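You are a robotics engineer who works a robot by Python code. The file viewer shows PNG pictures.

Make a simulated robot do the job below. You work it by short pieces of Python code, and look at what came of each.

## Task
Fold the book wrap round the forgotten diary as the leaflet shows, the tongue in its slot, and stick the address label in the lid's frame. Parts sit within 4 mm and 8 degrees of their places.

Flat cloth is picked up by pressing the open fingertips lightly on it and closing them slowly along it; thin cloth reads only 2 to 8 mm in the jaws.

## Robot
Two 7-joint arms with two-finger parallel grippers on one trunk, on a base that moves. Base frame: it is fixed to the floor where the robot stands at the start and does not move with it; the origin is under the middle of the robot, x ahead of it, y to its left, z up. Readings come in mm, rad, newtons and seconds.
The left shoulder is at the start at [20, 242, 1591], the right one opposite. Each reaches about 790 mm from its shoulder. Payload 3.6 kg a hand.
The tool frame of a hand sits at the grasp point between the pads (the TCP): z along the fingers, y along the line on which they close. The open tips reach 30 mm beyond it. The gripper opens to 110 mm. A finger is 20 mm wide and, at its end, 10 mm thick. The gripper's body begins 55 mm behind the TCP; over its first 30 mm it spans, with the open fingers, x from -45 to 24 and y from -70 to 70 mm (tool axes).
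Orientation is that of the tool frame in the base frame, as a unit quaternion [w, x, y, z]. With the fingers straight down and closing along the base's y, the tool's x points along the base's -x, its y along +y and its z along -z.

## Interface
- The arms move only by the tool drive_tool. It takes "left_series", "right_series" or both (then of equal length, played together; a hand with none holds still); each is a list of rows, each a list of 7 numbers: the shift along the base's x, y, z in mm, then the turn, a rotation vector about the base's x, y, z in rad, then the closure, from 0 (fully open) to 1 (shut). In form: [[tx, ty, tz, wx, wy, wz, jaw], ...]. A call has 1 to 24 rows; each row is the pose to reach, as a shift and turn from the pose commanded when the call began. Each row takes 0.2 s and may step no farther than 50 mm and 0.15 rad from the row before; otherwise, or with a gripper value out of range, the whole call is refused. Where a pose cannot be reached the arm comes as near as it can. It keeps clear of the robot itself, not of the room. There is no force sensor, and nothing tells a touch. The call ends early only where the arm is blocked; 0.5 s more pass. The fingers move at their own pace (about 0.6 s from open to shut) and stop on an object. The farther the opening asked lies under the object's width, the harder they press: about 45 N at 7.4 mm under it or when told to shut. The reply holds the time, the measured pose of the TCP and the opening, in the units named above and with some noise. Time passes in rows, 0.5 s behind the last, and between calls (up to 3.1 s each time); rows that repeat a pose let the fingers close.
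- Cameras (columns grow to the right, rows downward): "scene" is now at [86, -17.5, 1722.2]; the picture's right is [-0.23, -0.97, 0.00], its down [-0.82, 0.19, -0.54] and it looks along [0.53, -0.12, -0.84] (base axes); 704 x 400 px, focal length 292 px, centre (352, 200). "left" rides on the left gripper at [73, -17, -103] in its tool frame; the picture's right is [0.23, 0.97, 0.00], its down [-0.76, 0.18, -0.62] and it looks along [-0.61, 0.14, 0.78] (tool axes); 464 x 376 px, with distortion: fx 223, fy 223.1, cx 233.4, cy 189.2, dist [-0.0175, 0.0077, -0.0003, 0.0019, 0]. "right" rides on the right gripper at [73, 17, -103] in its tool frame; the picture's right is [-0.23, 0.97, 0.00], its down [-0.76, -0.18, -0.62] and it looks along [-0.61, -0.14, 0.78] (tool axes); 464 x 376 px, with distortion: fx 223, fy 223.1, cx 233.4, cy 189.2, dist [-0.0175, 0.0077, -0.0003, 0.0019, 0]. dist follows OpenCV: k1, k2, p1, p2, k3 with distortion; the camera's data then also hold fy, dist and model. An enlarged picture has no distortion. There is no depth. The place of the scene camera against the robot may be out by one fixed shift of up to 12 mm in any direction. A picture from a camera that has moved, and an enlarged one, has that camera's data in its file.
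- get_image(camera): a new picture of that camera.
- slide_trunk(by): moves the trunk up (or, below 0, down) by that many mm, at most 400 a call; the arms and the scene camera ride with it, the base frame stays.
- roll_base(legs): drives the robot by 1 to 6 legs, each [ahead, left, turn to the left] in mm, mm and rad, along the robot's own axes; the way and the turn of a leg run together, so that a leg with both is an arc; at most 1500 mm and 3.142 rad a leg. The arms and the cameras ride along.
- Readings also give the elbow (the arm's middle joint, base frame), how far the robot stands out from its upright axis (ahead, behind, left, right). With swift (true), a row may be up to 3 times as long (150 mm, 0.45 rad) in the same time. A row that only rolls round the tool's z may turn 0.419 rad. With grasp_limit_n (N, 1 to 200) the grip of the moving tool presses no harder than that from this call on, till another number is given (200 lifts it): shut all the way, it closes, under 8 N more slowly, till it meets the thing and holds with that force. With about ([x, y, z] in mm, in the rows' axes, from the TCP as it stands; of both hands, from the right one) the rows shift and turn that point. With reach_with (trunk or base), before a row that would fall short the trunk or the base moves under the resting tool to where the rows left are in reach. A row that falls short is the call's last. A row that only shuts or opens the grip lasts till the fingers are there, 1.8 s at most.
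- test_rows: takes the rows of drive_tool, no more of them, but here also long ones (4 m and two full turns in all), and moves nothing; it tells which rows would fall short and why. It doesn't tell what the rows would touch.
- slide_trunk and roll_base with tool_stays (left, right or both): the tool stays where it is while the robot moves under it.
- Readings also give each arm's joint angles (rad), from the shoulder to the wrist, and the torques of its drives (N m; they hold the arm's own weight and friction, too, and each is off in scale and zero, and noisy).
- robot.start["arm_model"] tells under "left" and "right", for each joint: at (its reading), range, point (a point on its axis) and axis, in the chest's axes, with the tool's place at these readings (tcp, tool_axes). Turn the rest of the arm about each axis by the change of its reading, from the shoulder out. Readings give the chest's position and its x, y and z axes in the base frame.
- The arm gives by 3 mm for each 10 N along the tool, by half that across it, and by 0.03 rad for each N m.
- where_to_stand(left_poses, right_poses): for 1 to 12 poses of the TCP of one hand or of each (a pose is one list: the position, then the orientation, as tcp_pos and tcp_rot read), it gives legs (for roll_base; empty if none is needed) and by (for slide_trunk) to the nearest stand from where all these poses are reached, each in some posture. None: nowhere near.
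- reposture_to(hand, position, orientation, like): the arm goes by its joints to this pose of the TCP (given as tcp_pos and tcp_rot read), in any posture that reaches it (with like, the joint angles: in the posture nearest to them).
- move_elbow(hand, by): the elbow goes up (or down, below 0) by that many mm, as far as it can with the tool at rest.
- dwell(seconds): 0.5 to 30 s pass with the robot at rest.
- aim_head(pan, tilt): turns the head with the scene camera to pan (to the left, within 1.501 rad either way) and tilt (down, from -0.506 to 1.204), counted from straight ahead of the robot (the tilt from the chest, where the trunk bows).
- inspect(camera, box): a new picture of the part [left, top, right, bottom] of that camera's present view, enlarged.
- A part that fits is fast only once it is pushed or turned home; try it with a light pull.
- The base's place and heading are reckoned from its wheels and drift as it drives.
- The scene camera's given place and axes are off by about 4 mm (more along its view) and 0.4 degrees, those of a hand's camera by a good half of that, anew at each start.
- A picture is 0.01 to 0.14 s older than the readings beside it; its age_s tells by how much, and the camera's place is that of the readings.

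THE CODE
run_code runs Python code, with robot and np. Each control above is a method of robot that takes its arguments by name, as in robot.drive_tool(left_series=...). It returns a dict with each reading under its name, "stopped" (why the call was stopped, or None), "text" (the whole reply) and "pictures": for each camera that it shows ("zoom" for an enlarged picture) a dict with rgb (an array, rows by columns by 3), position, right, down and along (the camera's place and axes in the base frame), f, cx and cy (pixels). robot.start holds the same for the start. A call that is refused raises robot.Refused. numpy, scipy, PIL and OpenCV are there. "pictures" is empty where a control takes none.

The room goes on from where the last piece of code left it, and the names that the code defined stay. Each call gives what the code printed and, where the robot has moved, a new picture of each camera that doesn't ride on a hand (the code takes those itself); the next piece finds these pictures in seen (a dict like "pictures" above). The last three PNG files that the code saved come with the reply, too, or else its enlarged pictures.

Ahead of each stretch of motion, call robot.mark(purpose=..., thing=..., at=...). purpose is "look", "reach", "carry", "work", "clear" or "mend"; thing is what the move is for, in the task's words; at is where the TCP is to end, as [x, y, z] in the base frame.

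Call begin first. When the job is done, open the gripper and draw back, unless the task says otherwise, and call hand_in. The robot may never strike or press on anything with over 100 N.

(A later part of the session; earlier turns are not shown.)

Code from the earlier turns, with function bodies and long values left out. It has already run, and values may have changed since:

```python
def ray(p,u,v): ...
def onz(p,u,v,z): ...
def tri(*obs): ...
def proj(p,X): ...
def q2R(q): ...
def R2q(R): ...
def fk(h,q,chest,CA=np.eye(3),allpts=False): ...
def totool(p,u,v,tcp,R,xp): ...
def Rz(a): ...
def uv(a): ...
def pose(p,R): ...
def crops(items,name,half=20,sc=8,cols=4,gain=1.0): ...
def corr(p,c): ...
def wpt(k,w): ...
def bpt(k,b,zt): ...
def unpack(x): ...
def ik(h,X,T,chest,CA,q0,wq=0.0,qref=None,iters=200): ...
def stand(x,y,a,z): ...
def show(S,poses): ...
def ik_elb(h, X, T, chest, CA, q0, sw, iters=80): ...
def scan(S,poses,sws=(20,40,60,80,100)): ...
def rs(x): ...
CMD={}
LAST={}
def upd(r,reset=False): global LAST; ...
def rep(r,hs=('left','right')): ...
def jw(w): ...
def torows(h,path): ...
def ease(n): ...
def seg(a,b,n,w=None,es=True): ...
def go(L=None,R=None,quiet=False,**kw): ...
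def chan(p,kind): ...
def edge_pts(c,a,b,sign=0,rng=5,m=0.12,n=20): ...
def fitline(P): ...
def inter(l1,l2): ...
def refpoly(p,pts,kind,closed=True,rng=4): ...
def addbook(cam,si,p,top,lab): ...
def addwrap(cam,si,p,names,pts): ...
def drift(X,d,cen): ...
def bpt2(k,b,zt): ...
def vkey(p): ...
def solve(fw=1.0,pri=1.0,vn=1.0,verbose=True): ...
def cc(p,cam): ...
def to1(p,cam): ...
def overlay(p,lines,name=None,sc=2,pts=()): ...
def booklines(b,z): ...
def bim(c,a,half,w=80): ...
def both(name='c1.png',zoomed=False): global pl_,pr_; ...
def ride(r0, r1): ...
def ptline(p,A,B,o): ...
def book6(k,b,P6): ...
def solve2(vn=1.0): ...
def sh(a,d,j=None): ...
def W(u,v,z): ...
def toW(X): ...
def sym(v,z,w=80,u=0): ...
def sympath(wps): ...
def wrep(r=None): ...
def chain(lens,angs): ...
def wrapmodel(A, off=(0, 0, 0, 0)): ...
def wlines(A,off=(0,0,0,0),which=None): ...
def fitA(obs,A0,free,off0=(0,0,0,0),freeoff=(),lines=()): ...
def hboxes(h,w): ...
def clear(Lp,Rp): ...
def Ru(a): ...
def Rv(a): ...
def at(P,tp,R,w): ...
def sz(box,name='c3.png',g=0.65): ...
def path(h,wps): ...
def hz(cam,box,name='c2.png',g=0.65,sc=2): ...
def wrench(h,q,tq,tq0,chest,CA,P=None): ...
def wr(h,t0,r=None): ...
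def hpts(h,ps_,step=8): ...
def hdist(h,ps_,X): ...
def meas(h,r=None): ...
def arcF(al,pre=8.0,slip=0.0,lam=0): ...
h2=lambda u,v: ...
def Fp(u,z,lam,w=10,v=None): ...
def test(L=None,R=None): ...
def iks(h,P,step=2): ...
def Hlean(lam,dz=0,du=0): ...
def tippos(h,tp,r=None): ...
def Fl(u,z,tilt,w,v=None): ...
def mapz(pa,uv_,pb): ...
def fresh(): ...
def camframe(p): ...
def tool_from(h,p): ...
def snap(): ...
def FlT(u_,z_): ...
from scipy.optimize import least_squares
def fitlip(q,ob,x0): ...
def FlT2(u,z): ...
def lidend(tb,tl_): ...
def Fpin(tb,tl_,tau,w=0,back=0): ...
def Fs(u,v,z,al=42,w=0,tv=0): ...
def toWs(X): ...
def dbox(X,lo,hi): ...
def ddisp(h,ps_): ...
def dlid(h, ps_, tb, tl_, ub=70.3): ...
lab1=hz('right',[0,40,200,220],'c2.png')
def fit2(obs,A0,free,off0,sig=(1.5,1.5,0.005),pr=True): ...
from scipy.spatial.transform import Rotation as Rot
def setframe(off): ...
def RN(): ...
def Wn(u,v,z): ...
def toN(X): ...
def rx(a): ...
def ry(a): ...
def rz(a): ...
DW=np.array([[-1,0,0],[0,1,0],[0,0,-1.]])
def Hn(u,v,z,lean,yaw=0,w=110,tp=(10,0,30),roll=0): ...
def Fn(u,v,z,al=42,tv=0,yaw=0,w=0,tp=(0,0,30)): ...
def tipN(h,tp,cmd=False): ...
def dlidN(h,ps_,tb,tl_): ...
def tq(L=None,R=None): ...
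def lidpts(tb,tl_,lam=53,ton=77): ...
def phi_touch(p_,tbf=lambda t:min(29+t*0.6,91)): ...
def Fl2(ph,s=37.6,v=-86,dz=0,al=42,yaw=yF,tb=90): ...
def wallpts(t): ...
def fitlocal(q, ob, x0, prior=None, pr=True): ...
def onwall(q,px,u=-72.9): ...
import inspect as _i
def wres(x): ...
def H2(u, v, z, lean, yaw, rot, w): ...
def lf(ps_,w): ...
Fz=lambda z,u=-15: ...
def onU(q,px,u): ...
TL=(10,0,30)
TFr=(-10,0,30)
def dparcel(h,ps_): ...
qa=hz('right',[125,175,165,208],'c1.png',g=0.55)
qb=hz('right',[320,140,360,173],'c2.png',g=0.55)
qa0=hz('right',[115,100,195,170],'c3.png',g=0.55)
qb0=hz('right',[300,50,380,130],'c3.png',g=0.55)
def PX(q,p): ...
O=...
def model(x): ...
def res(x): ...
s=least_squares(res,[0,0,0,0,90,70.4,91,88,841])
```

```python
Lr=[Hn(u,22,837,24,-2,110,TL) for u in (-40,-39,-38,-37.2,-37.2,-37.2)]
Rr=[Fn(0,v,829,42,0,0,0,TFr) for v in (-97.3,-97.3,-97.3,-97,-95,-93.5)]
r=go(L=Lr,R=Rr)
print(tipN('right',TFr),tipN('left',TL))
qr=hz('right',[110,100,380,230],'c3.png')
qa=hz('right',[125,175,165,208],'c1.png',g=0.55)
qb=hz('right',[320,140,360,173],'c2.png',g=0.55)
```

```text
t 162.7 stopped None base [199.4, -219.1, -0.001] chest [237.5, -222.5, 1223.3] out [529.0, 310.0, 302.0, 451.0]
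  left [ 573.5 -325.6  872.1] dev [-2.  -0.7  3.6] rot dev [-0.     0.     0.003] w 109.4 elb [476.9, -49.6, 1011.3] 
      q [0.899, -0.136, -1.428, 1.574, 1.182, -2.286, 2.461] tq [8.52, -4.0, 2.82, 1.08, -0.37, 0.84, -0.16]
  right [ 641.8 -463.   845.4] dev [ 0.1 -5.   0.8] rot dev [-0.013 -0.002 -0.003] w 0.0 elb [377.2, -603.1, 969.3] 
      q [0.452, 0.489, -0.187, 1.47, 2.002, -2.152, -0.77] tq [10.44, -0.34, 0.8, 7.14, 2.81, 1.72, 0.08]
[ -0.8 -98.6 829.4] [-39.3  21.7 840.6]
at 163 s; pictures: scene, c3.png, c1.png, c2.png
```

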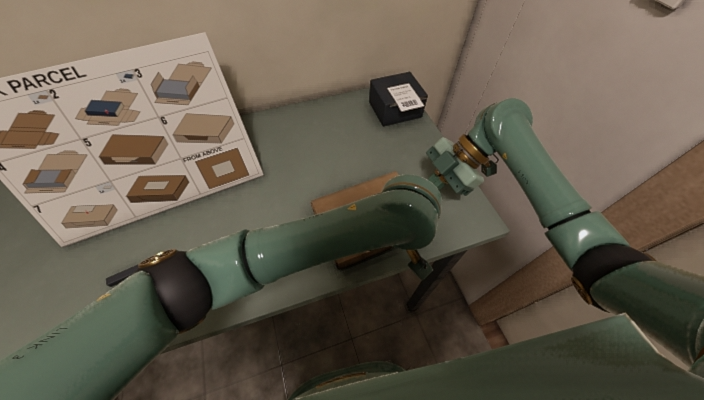

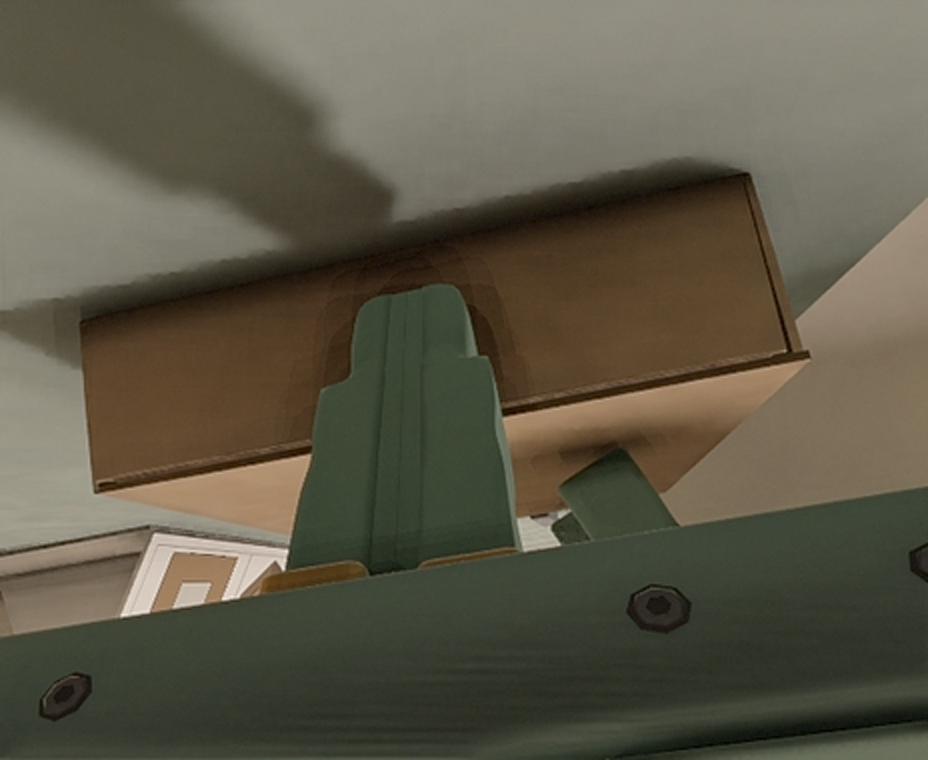

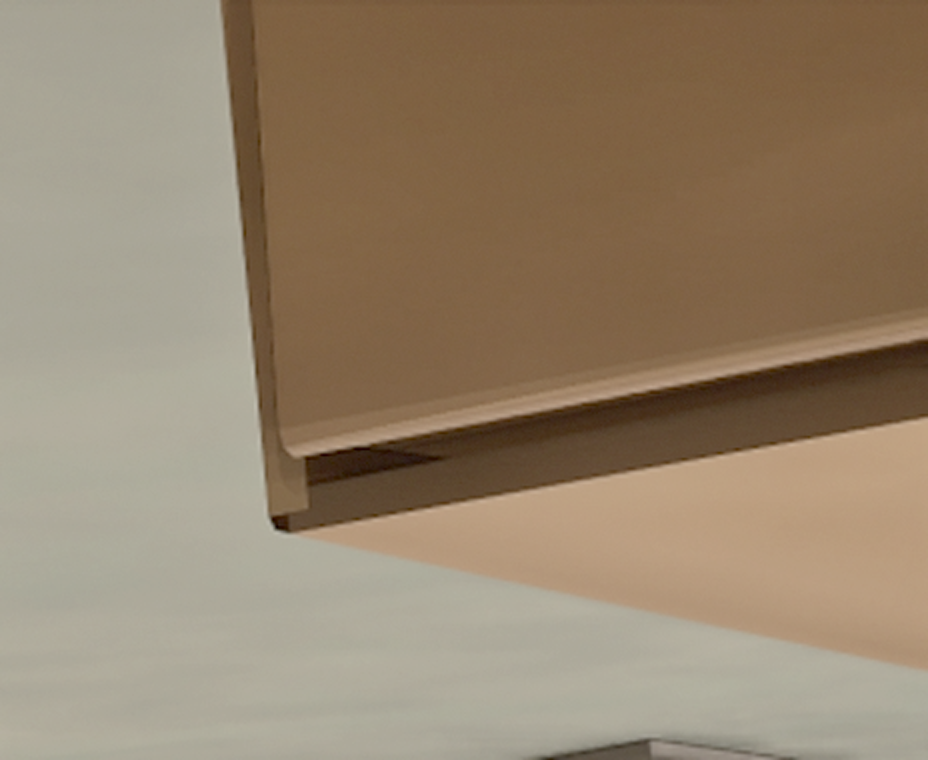

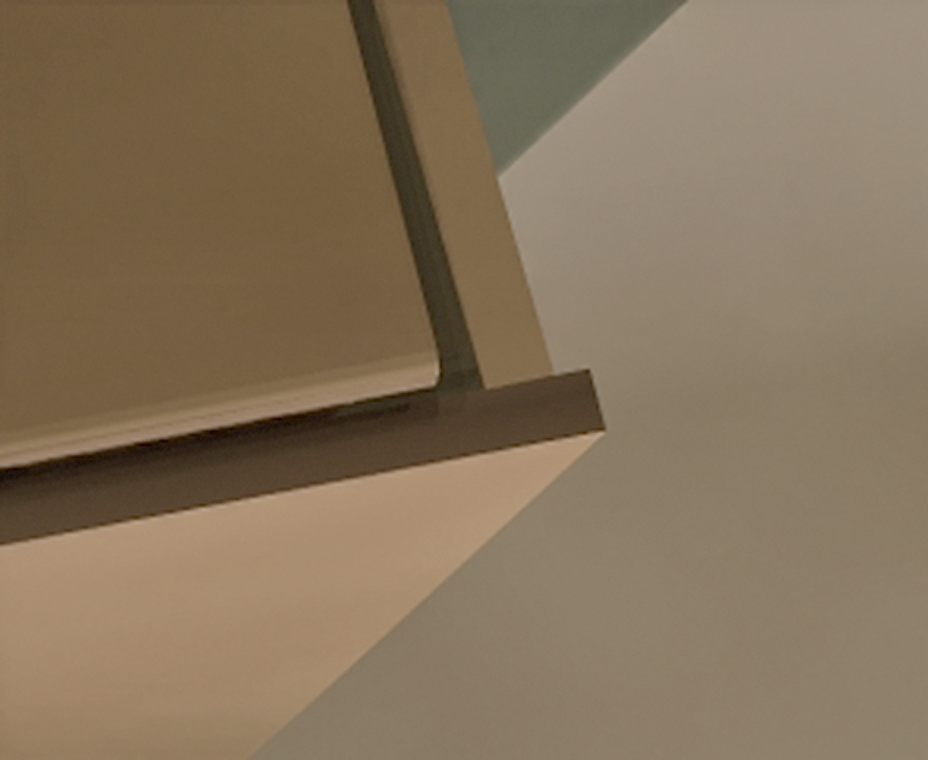

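```python
Lr=[Hn(u,22,836,24,-2,110,TL) for u in (-37.2,-36,-35,-35)]
Rr=[Fn(0,v,829,42,0,0,0,TFr) for v in (-98.3,-98.3,-98.3,-98.3)]
r=go(L=Lr,R=Rr)
print(tipN('right',TFr),tipN('left',TL))
qa=hz('right',[125,175,165,208],'c1.png',g=0.55)
qb=hz('right',[320,140,360,173],'c2.png',g=0.55)
ql2=hz('left',[0,0,464,230],'c3.png',g=0.55)
```

```text
t 163.7 stopped None base [199.3, -218.9, -0.001] chest [235.7, -221.7, 1225.6] out [529.0, 310.0, 302.0, 451.0]
  left [ 574.9 -326.3  872.4] dev [-2.7 -1.8  4.9] rot dev [ 0.     0.007 -0.001] w 109.8 elb [478.5, -55.0, 1012.3] 
      q [0.904, -0.141, -1.426, 1.562, 1.18, -2.276, 2.447] tq [9.71, -3.22, 3.61, 0.31, -0.85, 0.42, -0.1]
  right [ 641.5 -463.1  844.9] dev [-1.1 -0.4  0.3] rot dev [-0.005 -0.    -0.003] w 0.0 elb [377.2, -603.1, 969.3] 
      q [0.452, 0.489, -0.185, 1.459, 2.011, -2.152, -0.78] tq [10.28, 3.76, 3.39, 5.37, 1.13, 0.7, 0.03]
[ -1.1 -98.6 829.1] [-38.2  20.8 840.9]
at 164 s; pictures: scene, c1.png, c2.png, c3.png
```

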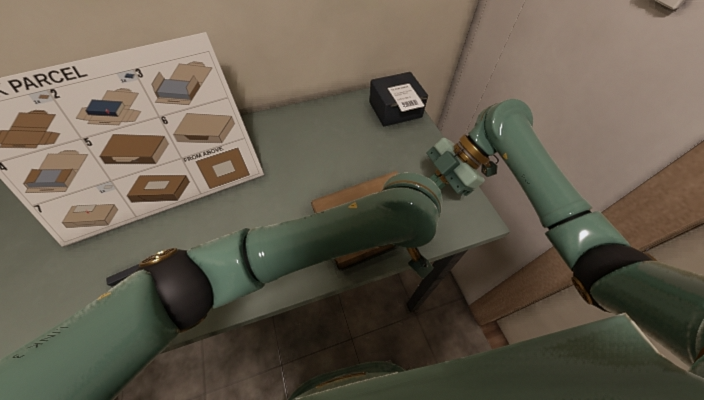

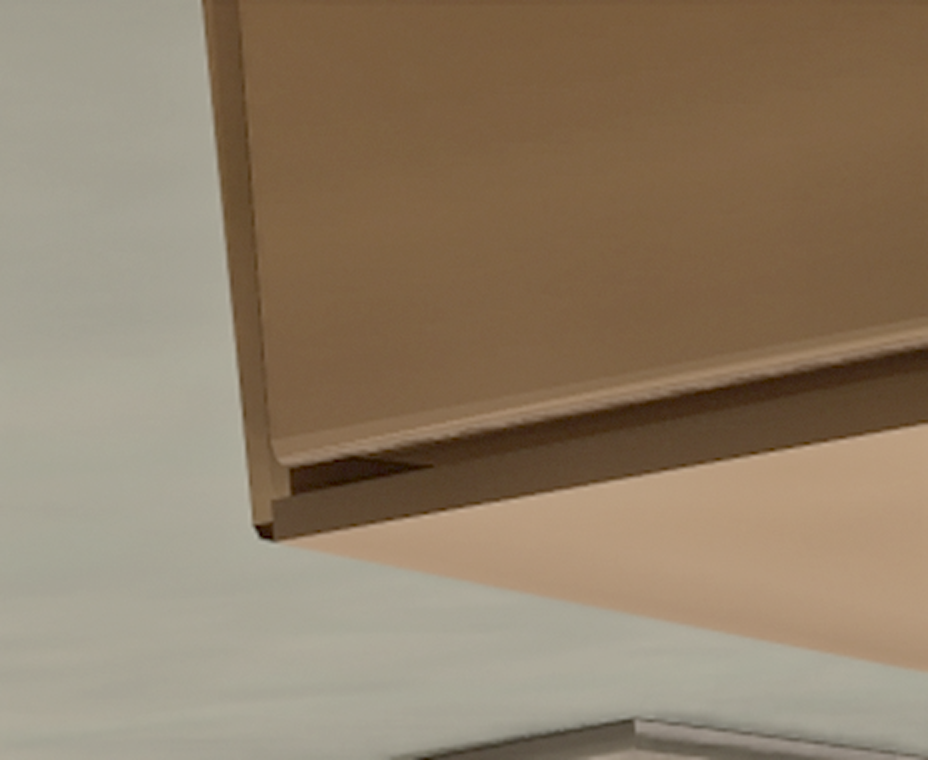

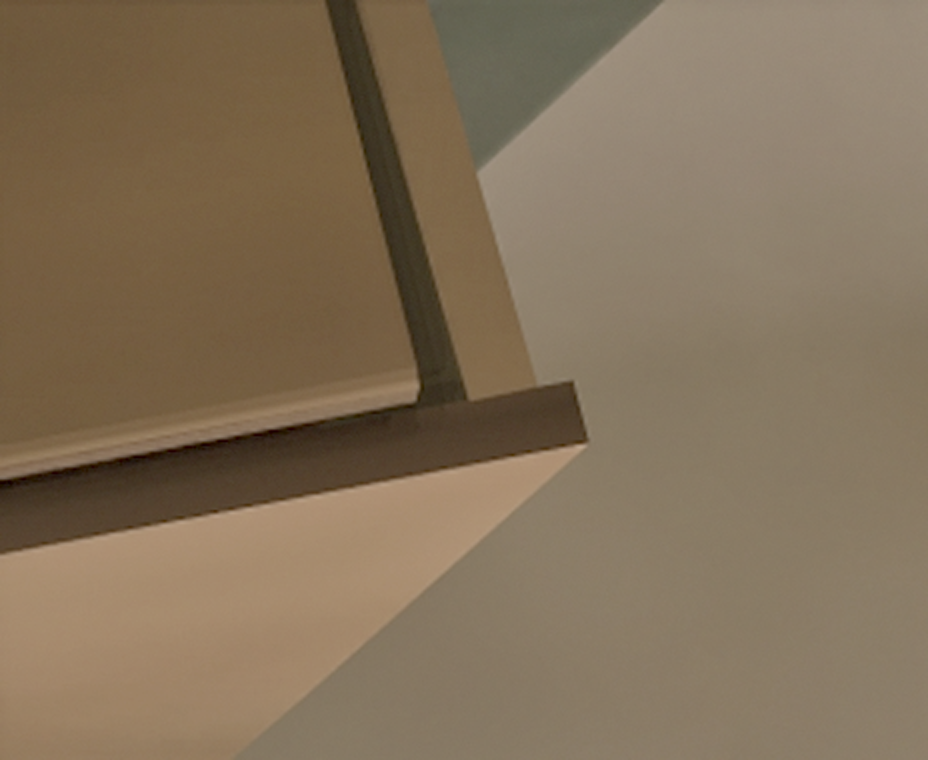

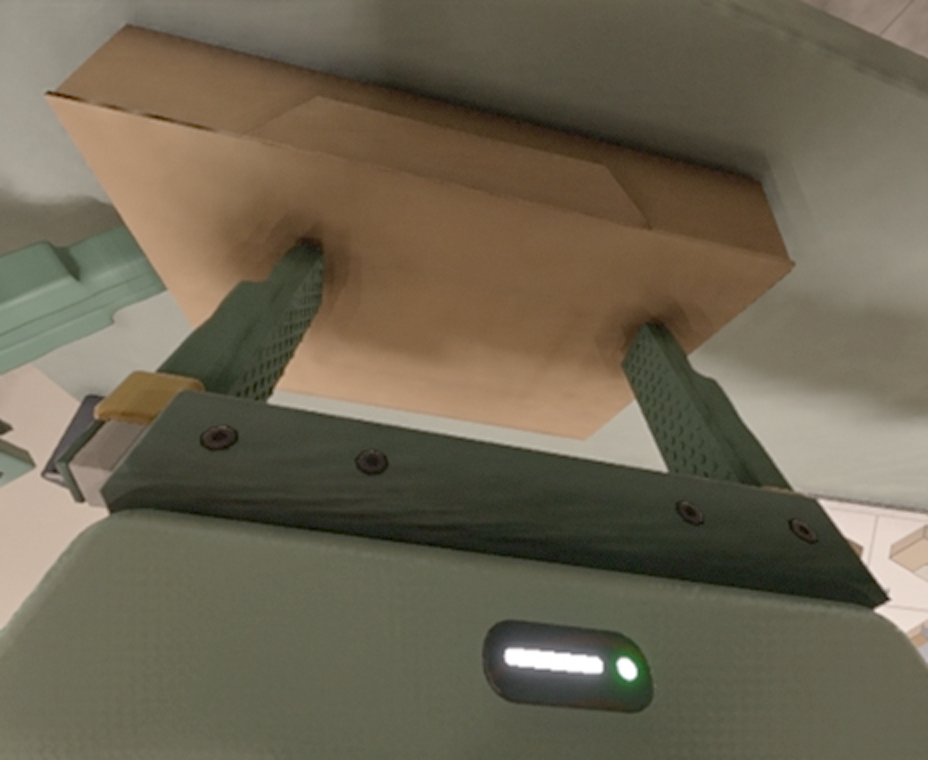

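```python
Lr=[Hn(-38,21,843,24,-2,110,TL),Hn(-42,24,855,24,-2,110,TL)]
Rr=[Fn(0,-103,829.5,42,0,0,0,TFr),Fn(0,-110,831,42,0,0,0,TFr)]
robot.mark(purpose='clear',thing='book wrap',at=[float(x) for x in Rr[-1][0]])
r=go(L=Lr,R=Rr)
qa1=hz('right',[125,170,175,211],'c1.png',g=0.55)
qb1=hz('right',[305,135,355,176],'c2.png',g=0.55)
ql2=hz('left',[0,0,464,230],'c3.png',g=0.55)
```

```text
t 165.4 stopped None base [199.4, -219.0, -0.001] chest [238.6, -221.8, 1224.2] out [533.0, 310.0, 302.0, 455.0]
  left [ 571.  -327.8  887.6] dev [ 0.6 -4.   1.1] rot dev [0.    0.    0.001] w 109.8 elb [477.4, -53.2, 1010.9] 
      q [0.897, -0.147, -1.403, 1.609, 1.23, -2.374, 2.508] tq [11.15, -7.21, 4.65, 3.41, -0.42, -0.18, -0.09]
  right [ 644.2 -471.7  845.9] dev [-0.6  2.5 -0.7] rot dev [-0.001  0.003  0.003] w 0.0 elb [378.3, -610.1, 972.2] 
      q [0.463, 0.503, -0.182, 1.435, 2.032, -2.159, -0.796] tq [10.85, 6.49, 3.88, 4.82, 0.55, 0.37, 0.04]
at 165 s; pictures: scene, c1.png, c2.png, c3.png
```

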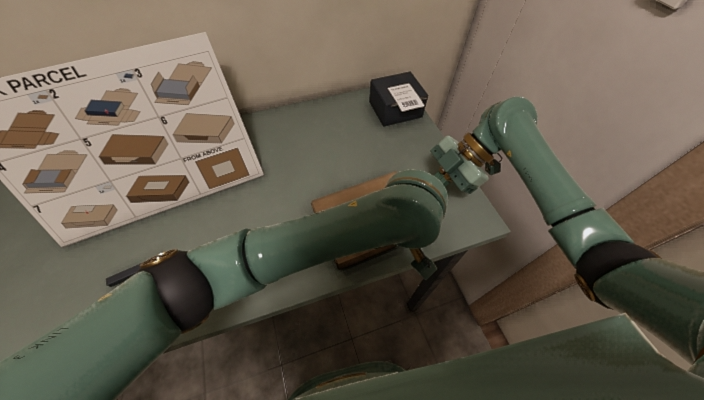

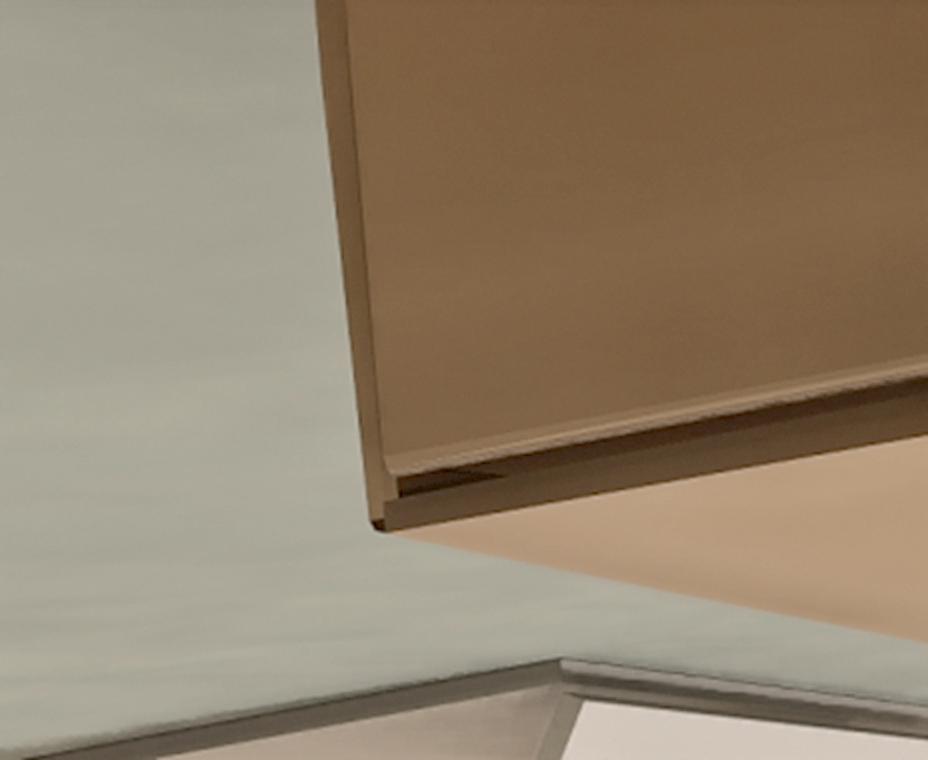

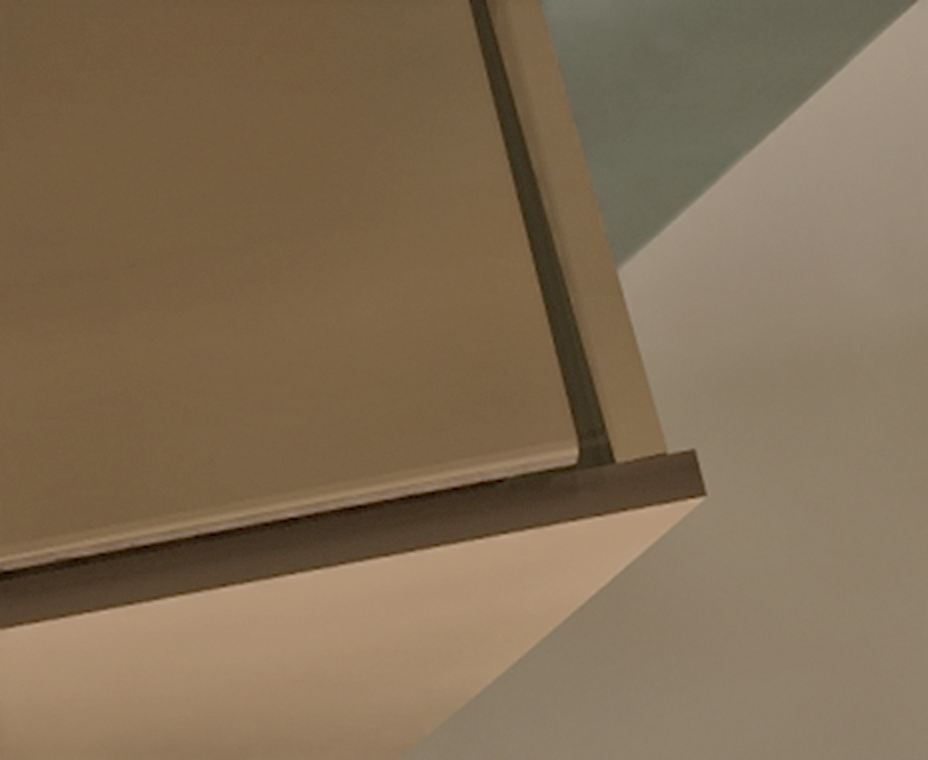

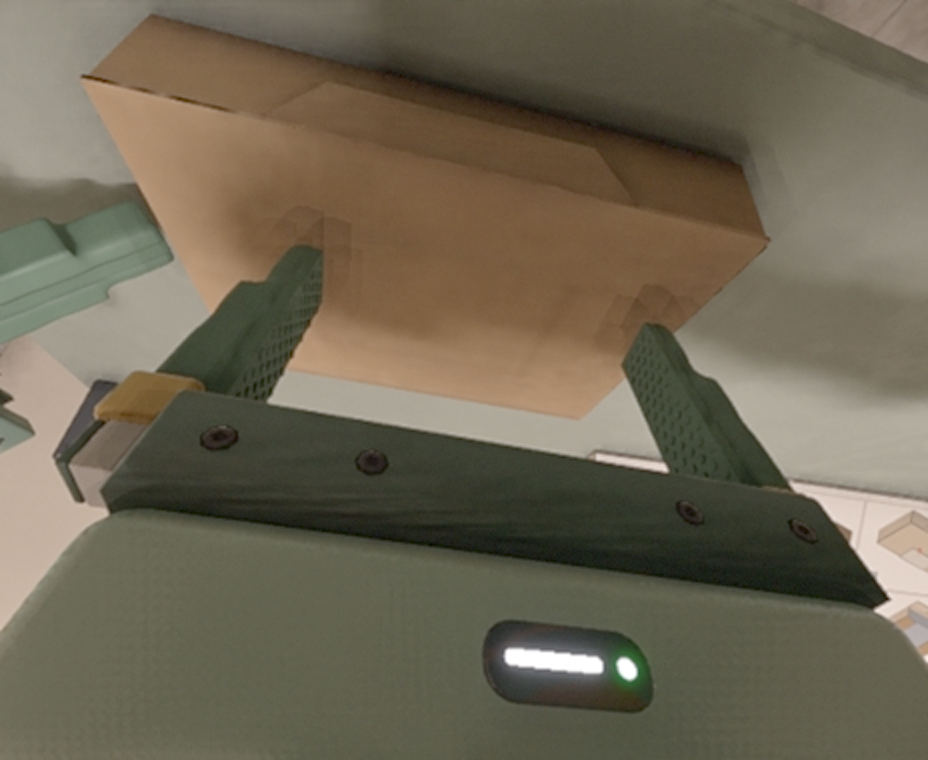

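```python
r=robot.dwell(seconds=4); upd(r)
qa2=hz('right',[125,170,175,211],'c1.png',g=0.55)
qb2=hz('right',[305,135,355,176],'c2.png',g=0.55)
```

```text
at 169 s; pictures: scene, c1.png, c2.png
```

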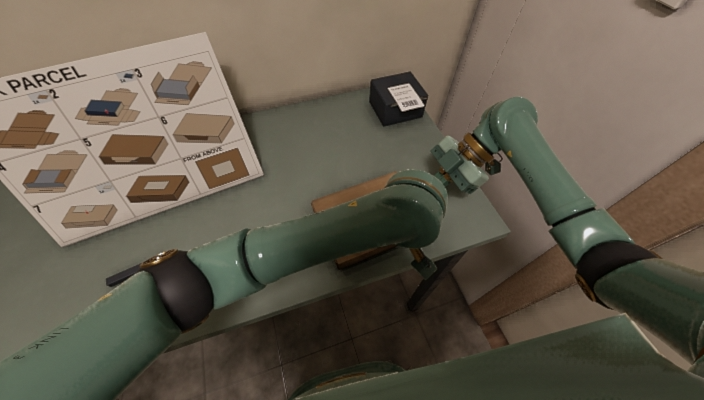

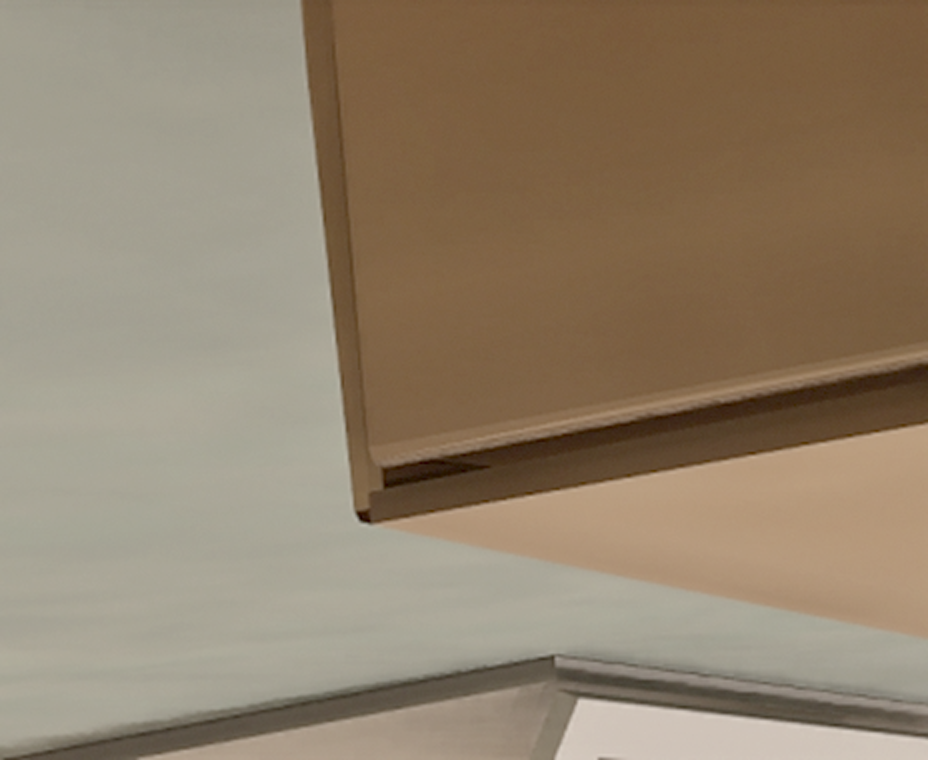

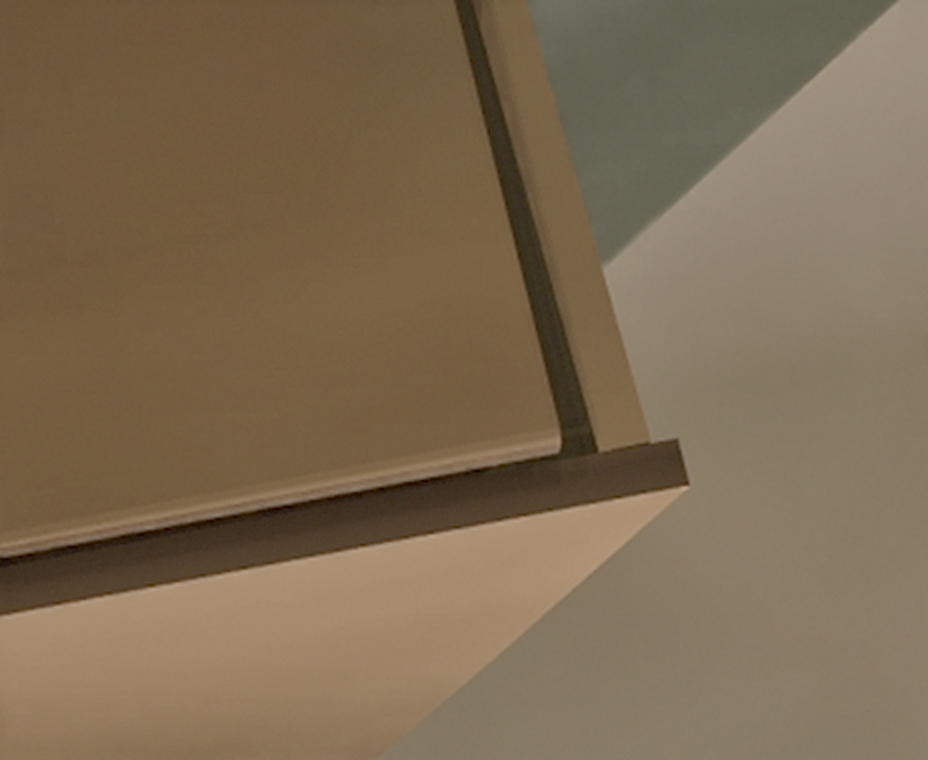

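```python
pl1=sz([362,65,436,130],'c3.png',g=0.6)
print(pl1['position'])
for nm,px in (('NR',(432,124)),('NL',(821,485)),('FL',(154,640)),('kinkR',(245,188))):
    print(nm,[np.round(onz(lab1,*h2(*px),z),1).tolist() for z in (869,871)])
```

```text
[ 338.91014655 -231.13084432 1352.50031874]
NR [[871.2, -534.9, 869.0], [869.9, -537.1, 871.0]]
NL [[865.0, -470.0, 869.0], [864.0, -475.3, 871.0]]
FL [[968.9, -452.7, 869.0], [962.8, -458.8, 871.0]]
kinkR [[884.0, -532.9, 869.0], [882.0, -535.1, 871.0]]
at 169 s; pictures: c3.png
```

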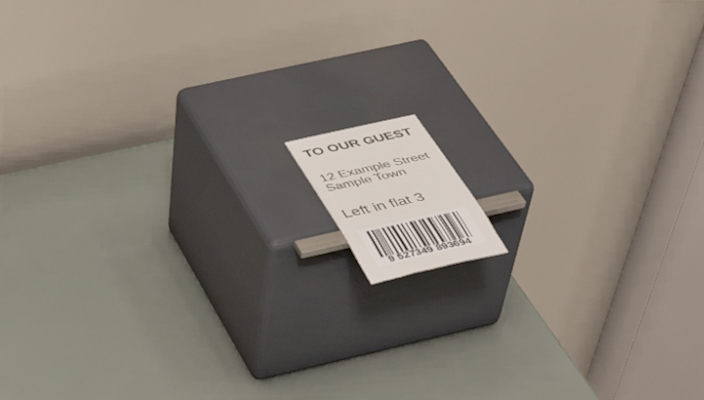

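```python
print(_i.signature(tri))
sc={'FL':(285,141),'FR':(414,114),'NR':(508,252),'NL':(371,284)}
hc={'NR':h2(432,124),'NL':h2(821,485),'FL':h2(154,640)}
def lres(x):
    c=np.array(x[:3]); R=rz(x[3]); r=[]
    P={k:c+R@np.array([a*x[4]/2,b*x[5]/2,0]) for k,(a,b) in {'FL':(1,1),'FR':(1,-1),'NR':(-1,-1),'NL':(-1,1)}.items()}
    for k,v in sc.items(): r+=list((np.array(proj(pl1,P[k]+np.array([x[6],x[7],0])))-v)/pl1['f']*800/0.4)
    for k,v in hc.items(): r+=list((np.array(proj(lab1,P[k]))-np.array(v))/lab1['f']*100/0.4)
    r+=[x[6]/3,x[7]/3]
    return np.array(r)
s=least_squares(lres,[913,-507,871,5,93,60,0,0]); print(s.x.round(2)); print(lres(s.x).round(1))
LB=s.x.copy()
for k,v in sc.items(): print(k,onz(pl1,*v,LB[2]).round(1))
for k,v in {'barL_front':(299,252),'barR_front':(525,200),'barL_back':(294,240)}.items(): print(k,onz(pl1,*v,LB[2]-0.5).round(1))
```

```text
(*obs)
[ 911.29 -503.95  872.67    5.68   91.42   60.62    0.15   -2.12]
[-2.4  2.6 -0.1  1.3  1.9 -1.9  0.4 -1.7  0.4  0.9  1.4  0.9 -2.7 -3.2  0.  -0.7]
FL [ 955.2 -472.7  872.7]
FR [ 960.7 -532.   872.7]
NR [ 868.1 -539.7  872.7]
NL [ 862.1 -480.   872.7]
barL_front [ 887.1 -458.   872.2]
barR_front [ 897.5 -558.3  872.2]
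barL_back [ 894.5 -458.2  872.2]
at 169 s; pictures: none, as the robot has not moved
```

```python
from PIL import Image
im=lab1['rgb'].astype(np.float32)/255
a=(im[45:150,0:230]**0.5*255).astype(np.uint8)
b=(im[225:330,200:430]**0.6*255).astype(np.uint8)
Image.fromarray(np.vstack([a,b])).resize((1150,1050),Image.BICUBIC).save('c1.png')
```

```text
at 169 s; pictures: c1.png
```

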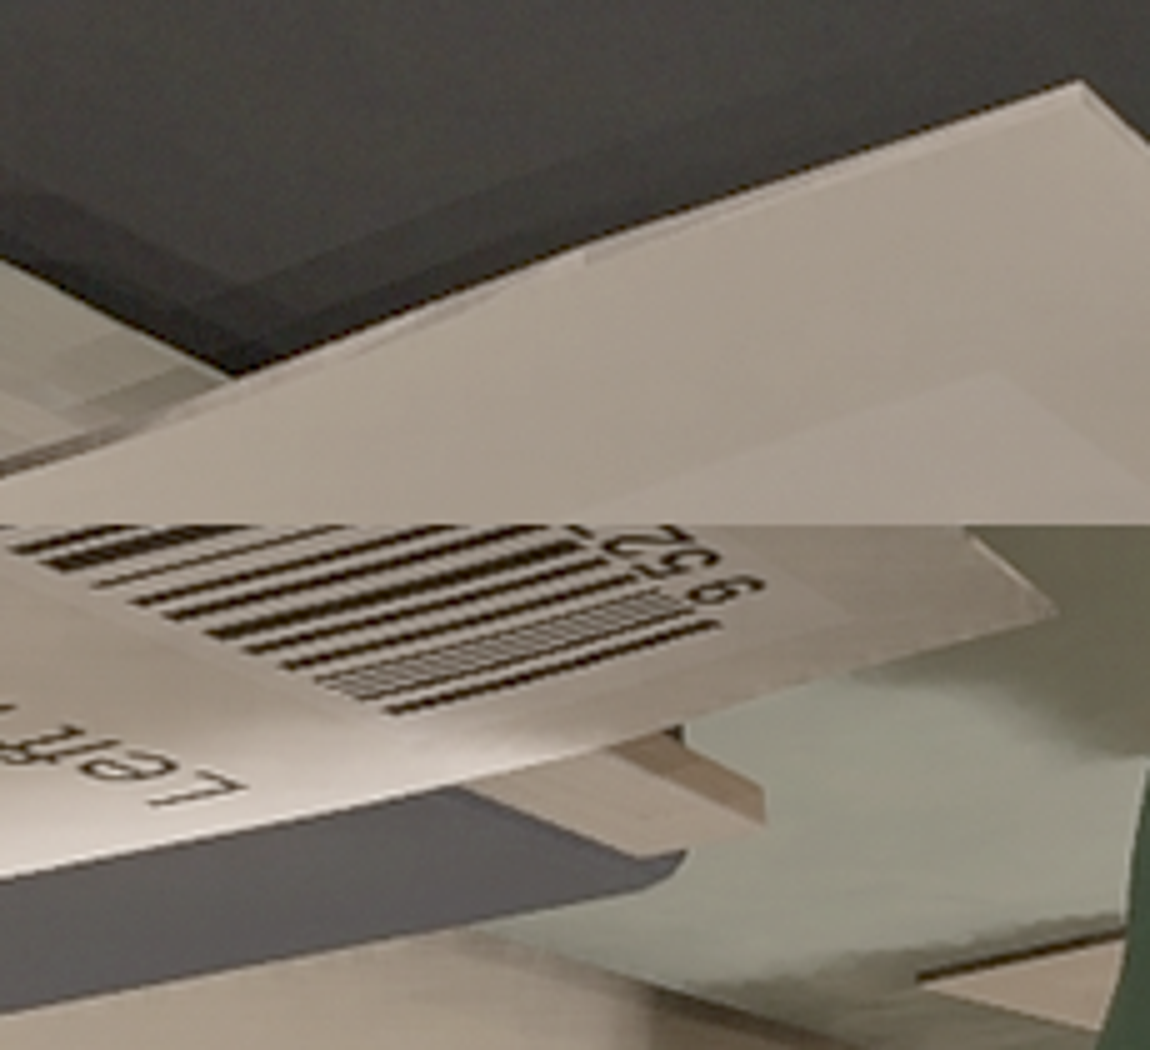

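```python
LA=np.radians(5.7); Lc=np.array([911.5,-505.3]); Lu=np.array([np.cos(LA),np.sin(LA)]); LZ=872.0
Gp=Lc-Lu*(46-11.5)
RG=rz(5.7)@DW
BX=70.
Fpre=(np.array([Gp[0]-BX,Gp[1],LZ+30+32]),RG,jw(84))
print(Fpre[0])
from scipy.spatial.transform import Slerp
def blend(a,b,n,via=None,rot_e=None):
    sl=Slerp([0,1],Rot.from_matrix([a[1],b[1]])); out=[]
    for i in range(1,n+1):
        t=i/n; s_=t*t*(3-2*t)*0.5+t*0.5
        m=(a[0]+b[0])/2 if via is None else via
        p=(1-s_)**2*a[0]+2*s_*(1-s_)*m+s_**2*b[0]
        out.append((p,sl(s_).as_matrix(),a[2]+(b[2]-a[2])*s_))
    return out
F0=tuple(CMD['right']); H0=tuple(CMD['left'])
print(np.degrees(np.linalg.norm(Rot.from_matrix(RG@F0[1].T).as_rotvec())))
Fa=blend(F0,Fpre,16,via=np.array([680,-530,930.]))
Hpark=(np.array([500,-110,985.]),rz(-25)@ry(-22)@DW,0.0)
Ha=blend(H0,Hpark,10,via=np.array([545,-280,960.])); Ha+= [Ha[-1]]*6
print([dparcel('right',p_) for p_ in Fa]); print([ddisp('right',p_) for p_ in Fa]); print([dparcel('left',p_) for p_ in Ha[:10]])
print(tq(L=Ha,R=Fa)); clear(Ha,Fa); iks('right',Fa,3); iks('left',Ha[:10],3)
```

```text
[ 807.17058284 -508.72653137  934.        ]
101.8437639374135
[np.float64(14.1), np.float64(19.1), np.float64(26.0), np.float64(34.5), np.float64(43.4), np.float64(51.9), np.float64(59.7), np.float64(66.4), np.float64(71.9), np.float64(75.9), np.float64(79.8), np.float64(82.7), np.float64(87.5), np.float64(94.1), np.float64(101.6), np.float64(108.5)]
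[143, 144, 143, 142, 140, 138, 136, 130, 118, 106, 95, 85, 76, 69, 64, 59]
[np.float64(21.8), np.float64(33.7), np.float64(47.2), np.float64(60.8), np.float64(73.8), np.float64(85.4), np.float64(96.4), np.float64(111.8), np.float64(130.0), np.float64(144.9)]
left hand would fall short: row 9, 10, 11, 12, 13, 14, 15, 16 (row 9: joint 4 at its end (1 is at the shoulder); short by 18.0 mm and 0.035 rad; the last pose is in reach with the trunk moved by 50.0 mm; with reach_with the robot 
hand-hand [89, 107, 130, 159, 185, 217, 252, 288, 323, 353, 357, 362, 368, 375, 381, 380]
0 [ 0.46  0.52 -0.18  1.46  2.02 -2.14 -0.73] 0.0 elb [ 378. -614.  975.] wr [ 667. -601.  996.]
3 [ 0.48  0.59 -0.2   1.56  1.94 -2.07 -0.43] 0.0 elb [ 379. -631.  987.] wr [ 664. -603. 1033.]
6 [ 0.59  0.64 -0.28  1.59  1.83 -2.05  0.  ] 0.0 elb [ 399. -642. 1007.] wr [ 676. -590. 1073.]
9 [ 0.78  0.62 -0.44  1.5   1.73 -2.12  0.46] 0.0 elb [ 440. -634. 1032.] wr [ 711. -563. 1104.]
12 [ 0.98  0.51 -0.57  1.26  1.64 -2.2   0.8 ] 0.0 elb [ 488. -602. 1060.] wr [ 762. -532. 1120.]
15 [ 1.15  0.38 -0.64  0.96  1.52 -2.2   0.93] 0.0 elb [ 525. -562. 1089.] wr [ 807. -509. 1124.]
0 [ 0.9  -0.12 -1.39  1.68  1.27 -2.42  2.5 ] 0.0 elb [ 478.  -44. 1008.] wr [ 491. -327. 1069.]
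3 [ 0.92  0.04 -1.35  1.98  1.52 -2.61  2.53] 0.0 elb [ 488.    3. 1010.] wr [ 474. -268. 1109.]
6 [ 0.95  0.32 -1.28  2.36  1.73 -2.66  2.45] 0.0 elb [ 489.   91. 1024.] wr [ 452. -169. 1144.]
9 [ 0.81  0.6  -1.06  2.49  1.77 -2.58  2.13] 61.3 elb [ 442.  176. 1022.] wr [ 467.  -85. 1144.]
at 169 s; pictures: scene
```

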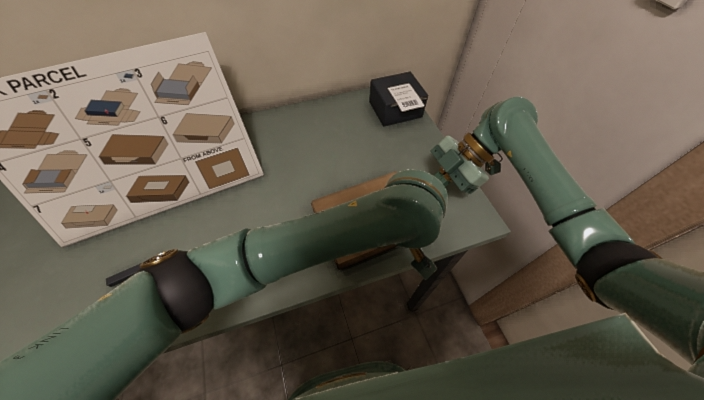

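```python
Hpark=(np.array([520,-130,920.]),rz(-22)@ry(-24)@DW,0.0)
Ha=blend(H0,Hpark,10,via=np.array([550,-270,925.])); Ha+= [Ha[-1]]*6
t=tq(L=Ha,R=Fa); print(t,[dparcel('left',p_) for p_ in Ha[:10]]); iks('left',Ha[:10],3)
if t.startswith('every'):
    robot.mark(purpose='reach',thing='address label',at=[float(Gp[0]),float(Gp[1]),898.0])
    r=go(L=Ha,R=Fa)
    pre={h:meas(h)[:2] for h in ('left','right')}; b0=np.array(LAST['robot x, y, heading'])
    r=robot.roll_base(legs=[[BX,0,0]]); upd(r); 
    print(r['stopped'],b0,r['robot x, y, heading'],r['right_tcp_pos'],r['left_tcp_pos'])
    both('c1.png')
```

```text
every row is in reach [np.float64(17.4), np.float64(23.3), np.float64(29.6), np.float64(35.4), np.float64(40.2), np.float64(43.7), np.float64(45.9), np.float64(52.3), np.float64(66.4), np.float64(78.5)]
0 [ 0.9  -0.11 -1.4   1.67  1.25 -2.4   2.49] 0.0 elb [ 477.  -42. 1008.] wr [ 491. -326. 1065.]
3 [ 0.9   0.06 -1.39  1.94  1.34 -2.45  2.42] 0.0 elb [ 482.   11. 1004.] wr [ 477. -267. 1083.]
6 [ 0.88  0.34 -1.36  2.25  1.34 -2.36  2.19] 0.0 elb [ 472.   98. 1007.] wr [ 460. -178. 1093.]
9 [ 0.82  0.62 -1.31  2.45  1.24 -2.14  1.88] 0.0 elb [ 439.  179. 1022.] wr [ 448. -101. 1094.]
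t 173.1 stopped None base [199.4, -219.0, -0.001] chest [238.6, -221.6, 1224.1] out [669.0, 310.0, 467.0, 414.0]
  left [ 520.7 -131.2  920.2] dev [ 0.7 -1.2  0.2] rot dev [ 0.001 -0.002 -0.   ] w 109.8 elb [441.2, 179.3, 1024.5] 
      q [0.846, 0.623, -1.333, 2.447, 1.234, -2.128, 1.892] tq [8.78, 1.51, 4.59, 3.42, -0.32, -0.04, -0.07]
  right [ 806.9 -508.5  933.4] dev [-0.3  0.2 -0.6] rot dev [ 0.002  0.006 -0.003] w 84.1 elb [523.2, -560.8, 1094.1] 
      q [1.148, 0.379, -0.654, 0.96, 1.534, -2.203, 0.942] tq [17.31, 2.27, 3.91, 4.03, -0.13, 0.07, 0.04]
None [ 199.4   -219.      -0.001] [269.8, -216.8, 0.003] [880.0, -507.3, 932.5] [594.9, -130.5, 919.5]
at 174 s; pictures: scene, c1.png
```

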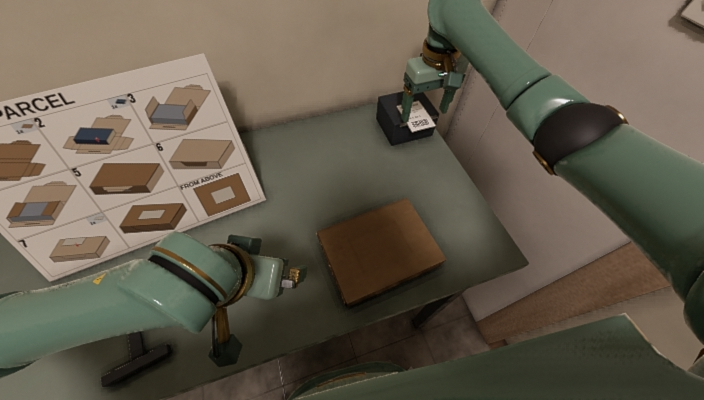

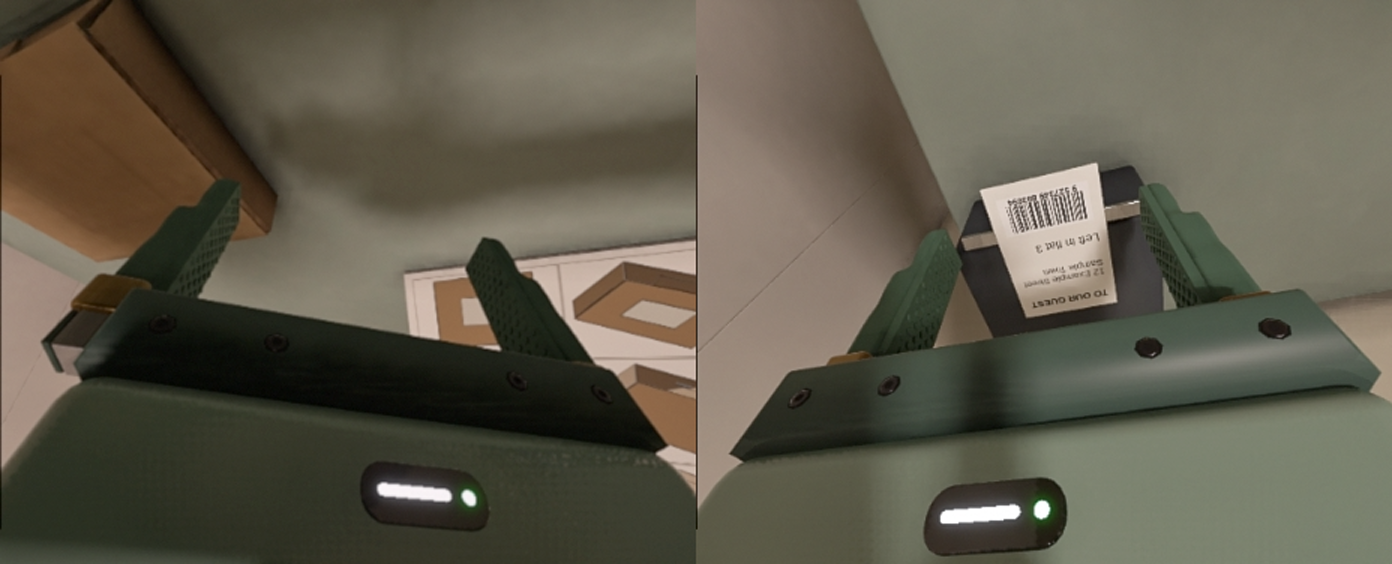

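```python
for h in ('left','right'):
    p,R=meas(h)[:2]; CMD[h][0]=p.copy(); CMD[h][1]=R.copy()
lab2=hz('right',[160,95,320,226],'c2.png')
acc=[]
for i in range(6):
    ps=sz([310,190,455,312],'c3.png'); acc.append(ps['rgb'].astype(np.float32))
av=np.mean(acc,0)
g=av[...,0]
import cv2
d=g/cv2.GaussianBlur(g,(0,0),14); d=cv2.GaussianBlur(d,(0,0),1.2)
Image.fromarray(np.clip((d-1)*2200+128,0,255).astype(np.uint8)).resize((1408,800),Image.BICUBIC).save('c1.png')
```

```text
at 174 s; pictures: c2.png, c3.png, c1.png
```

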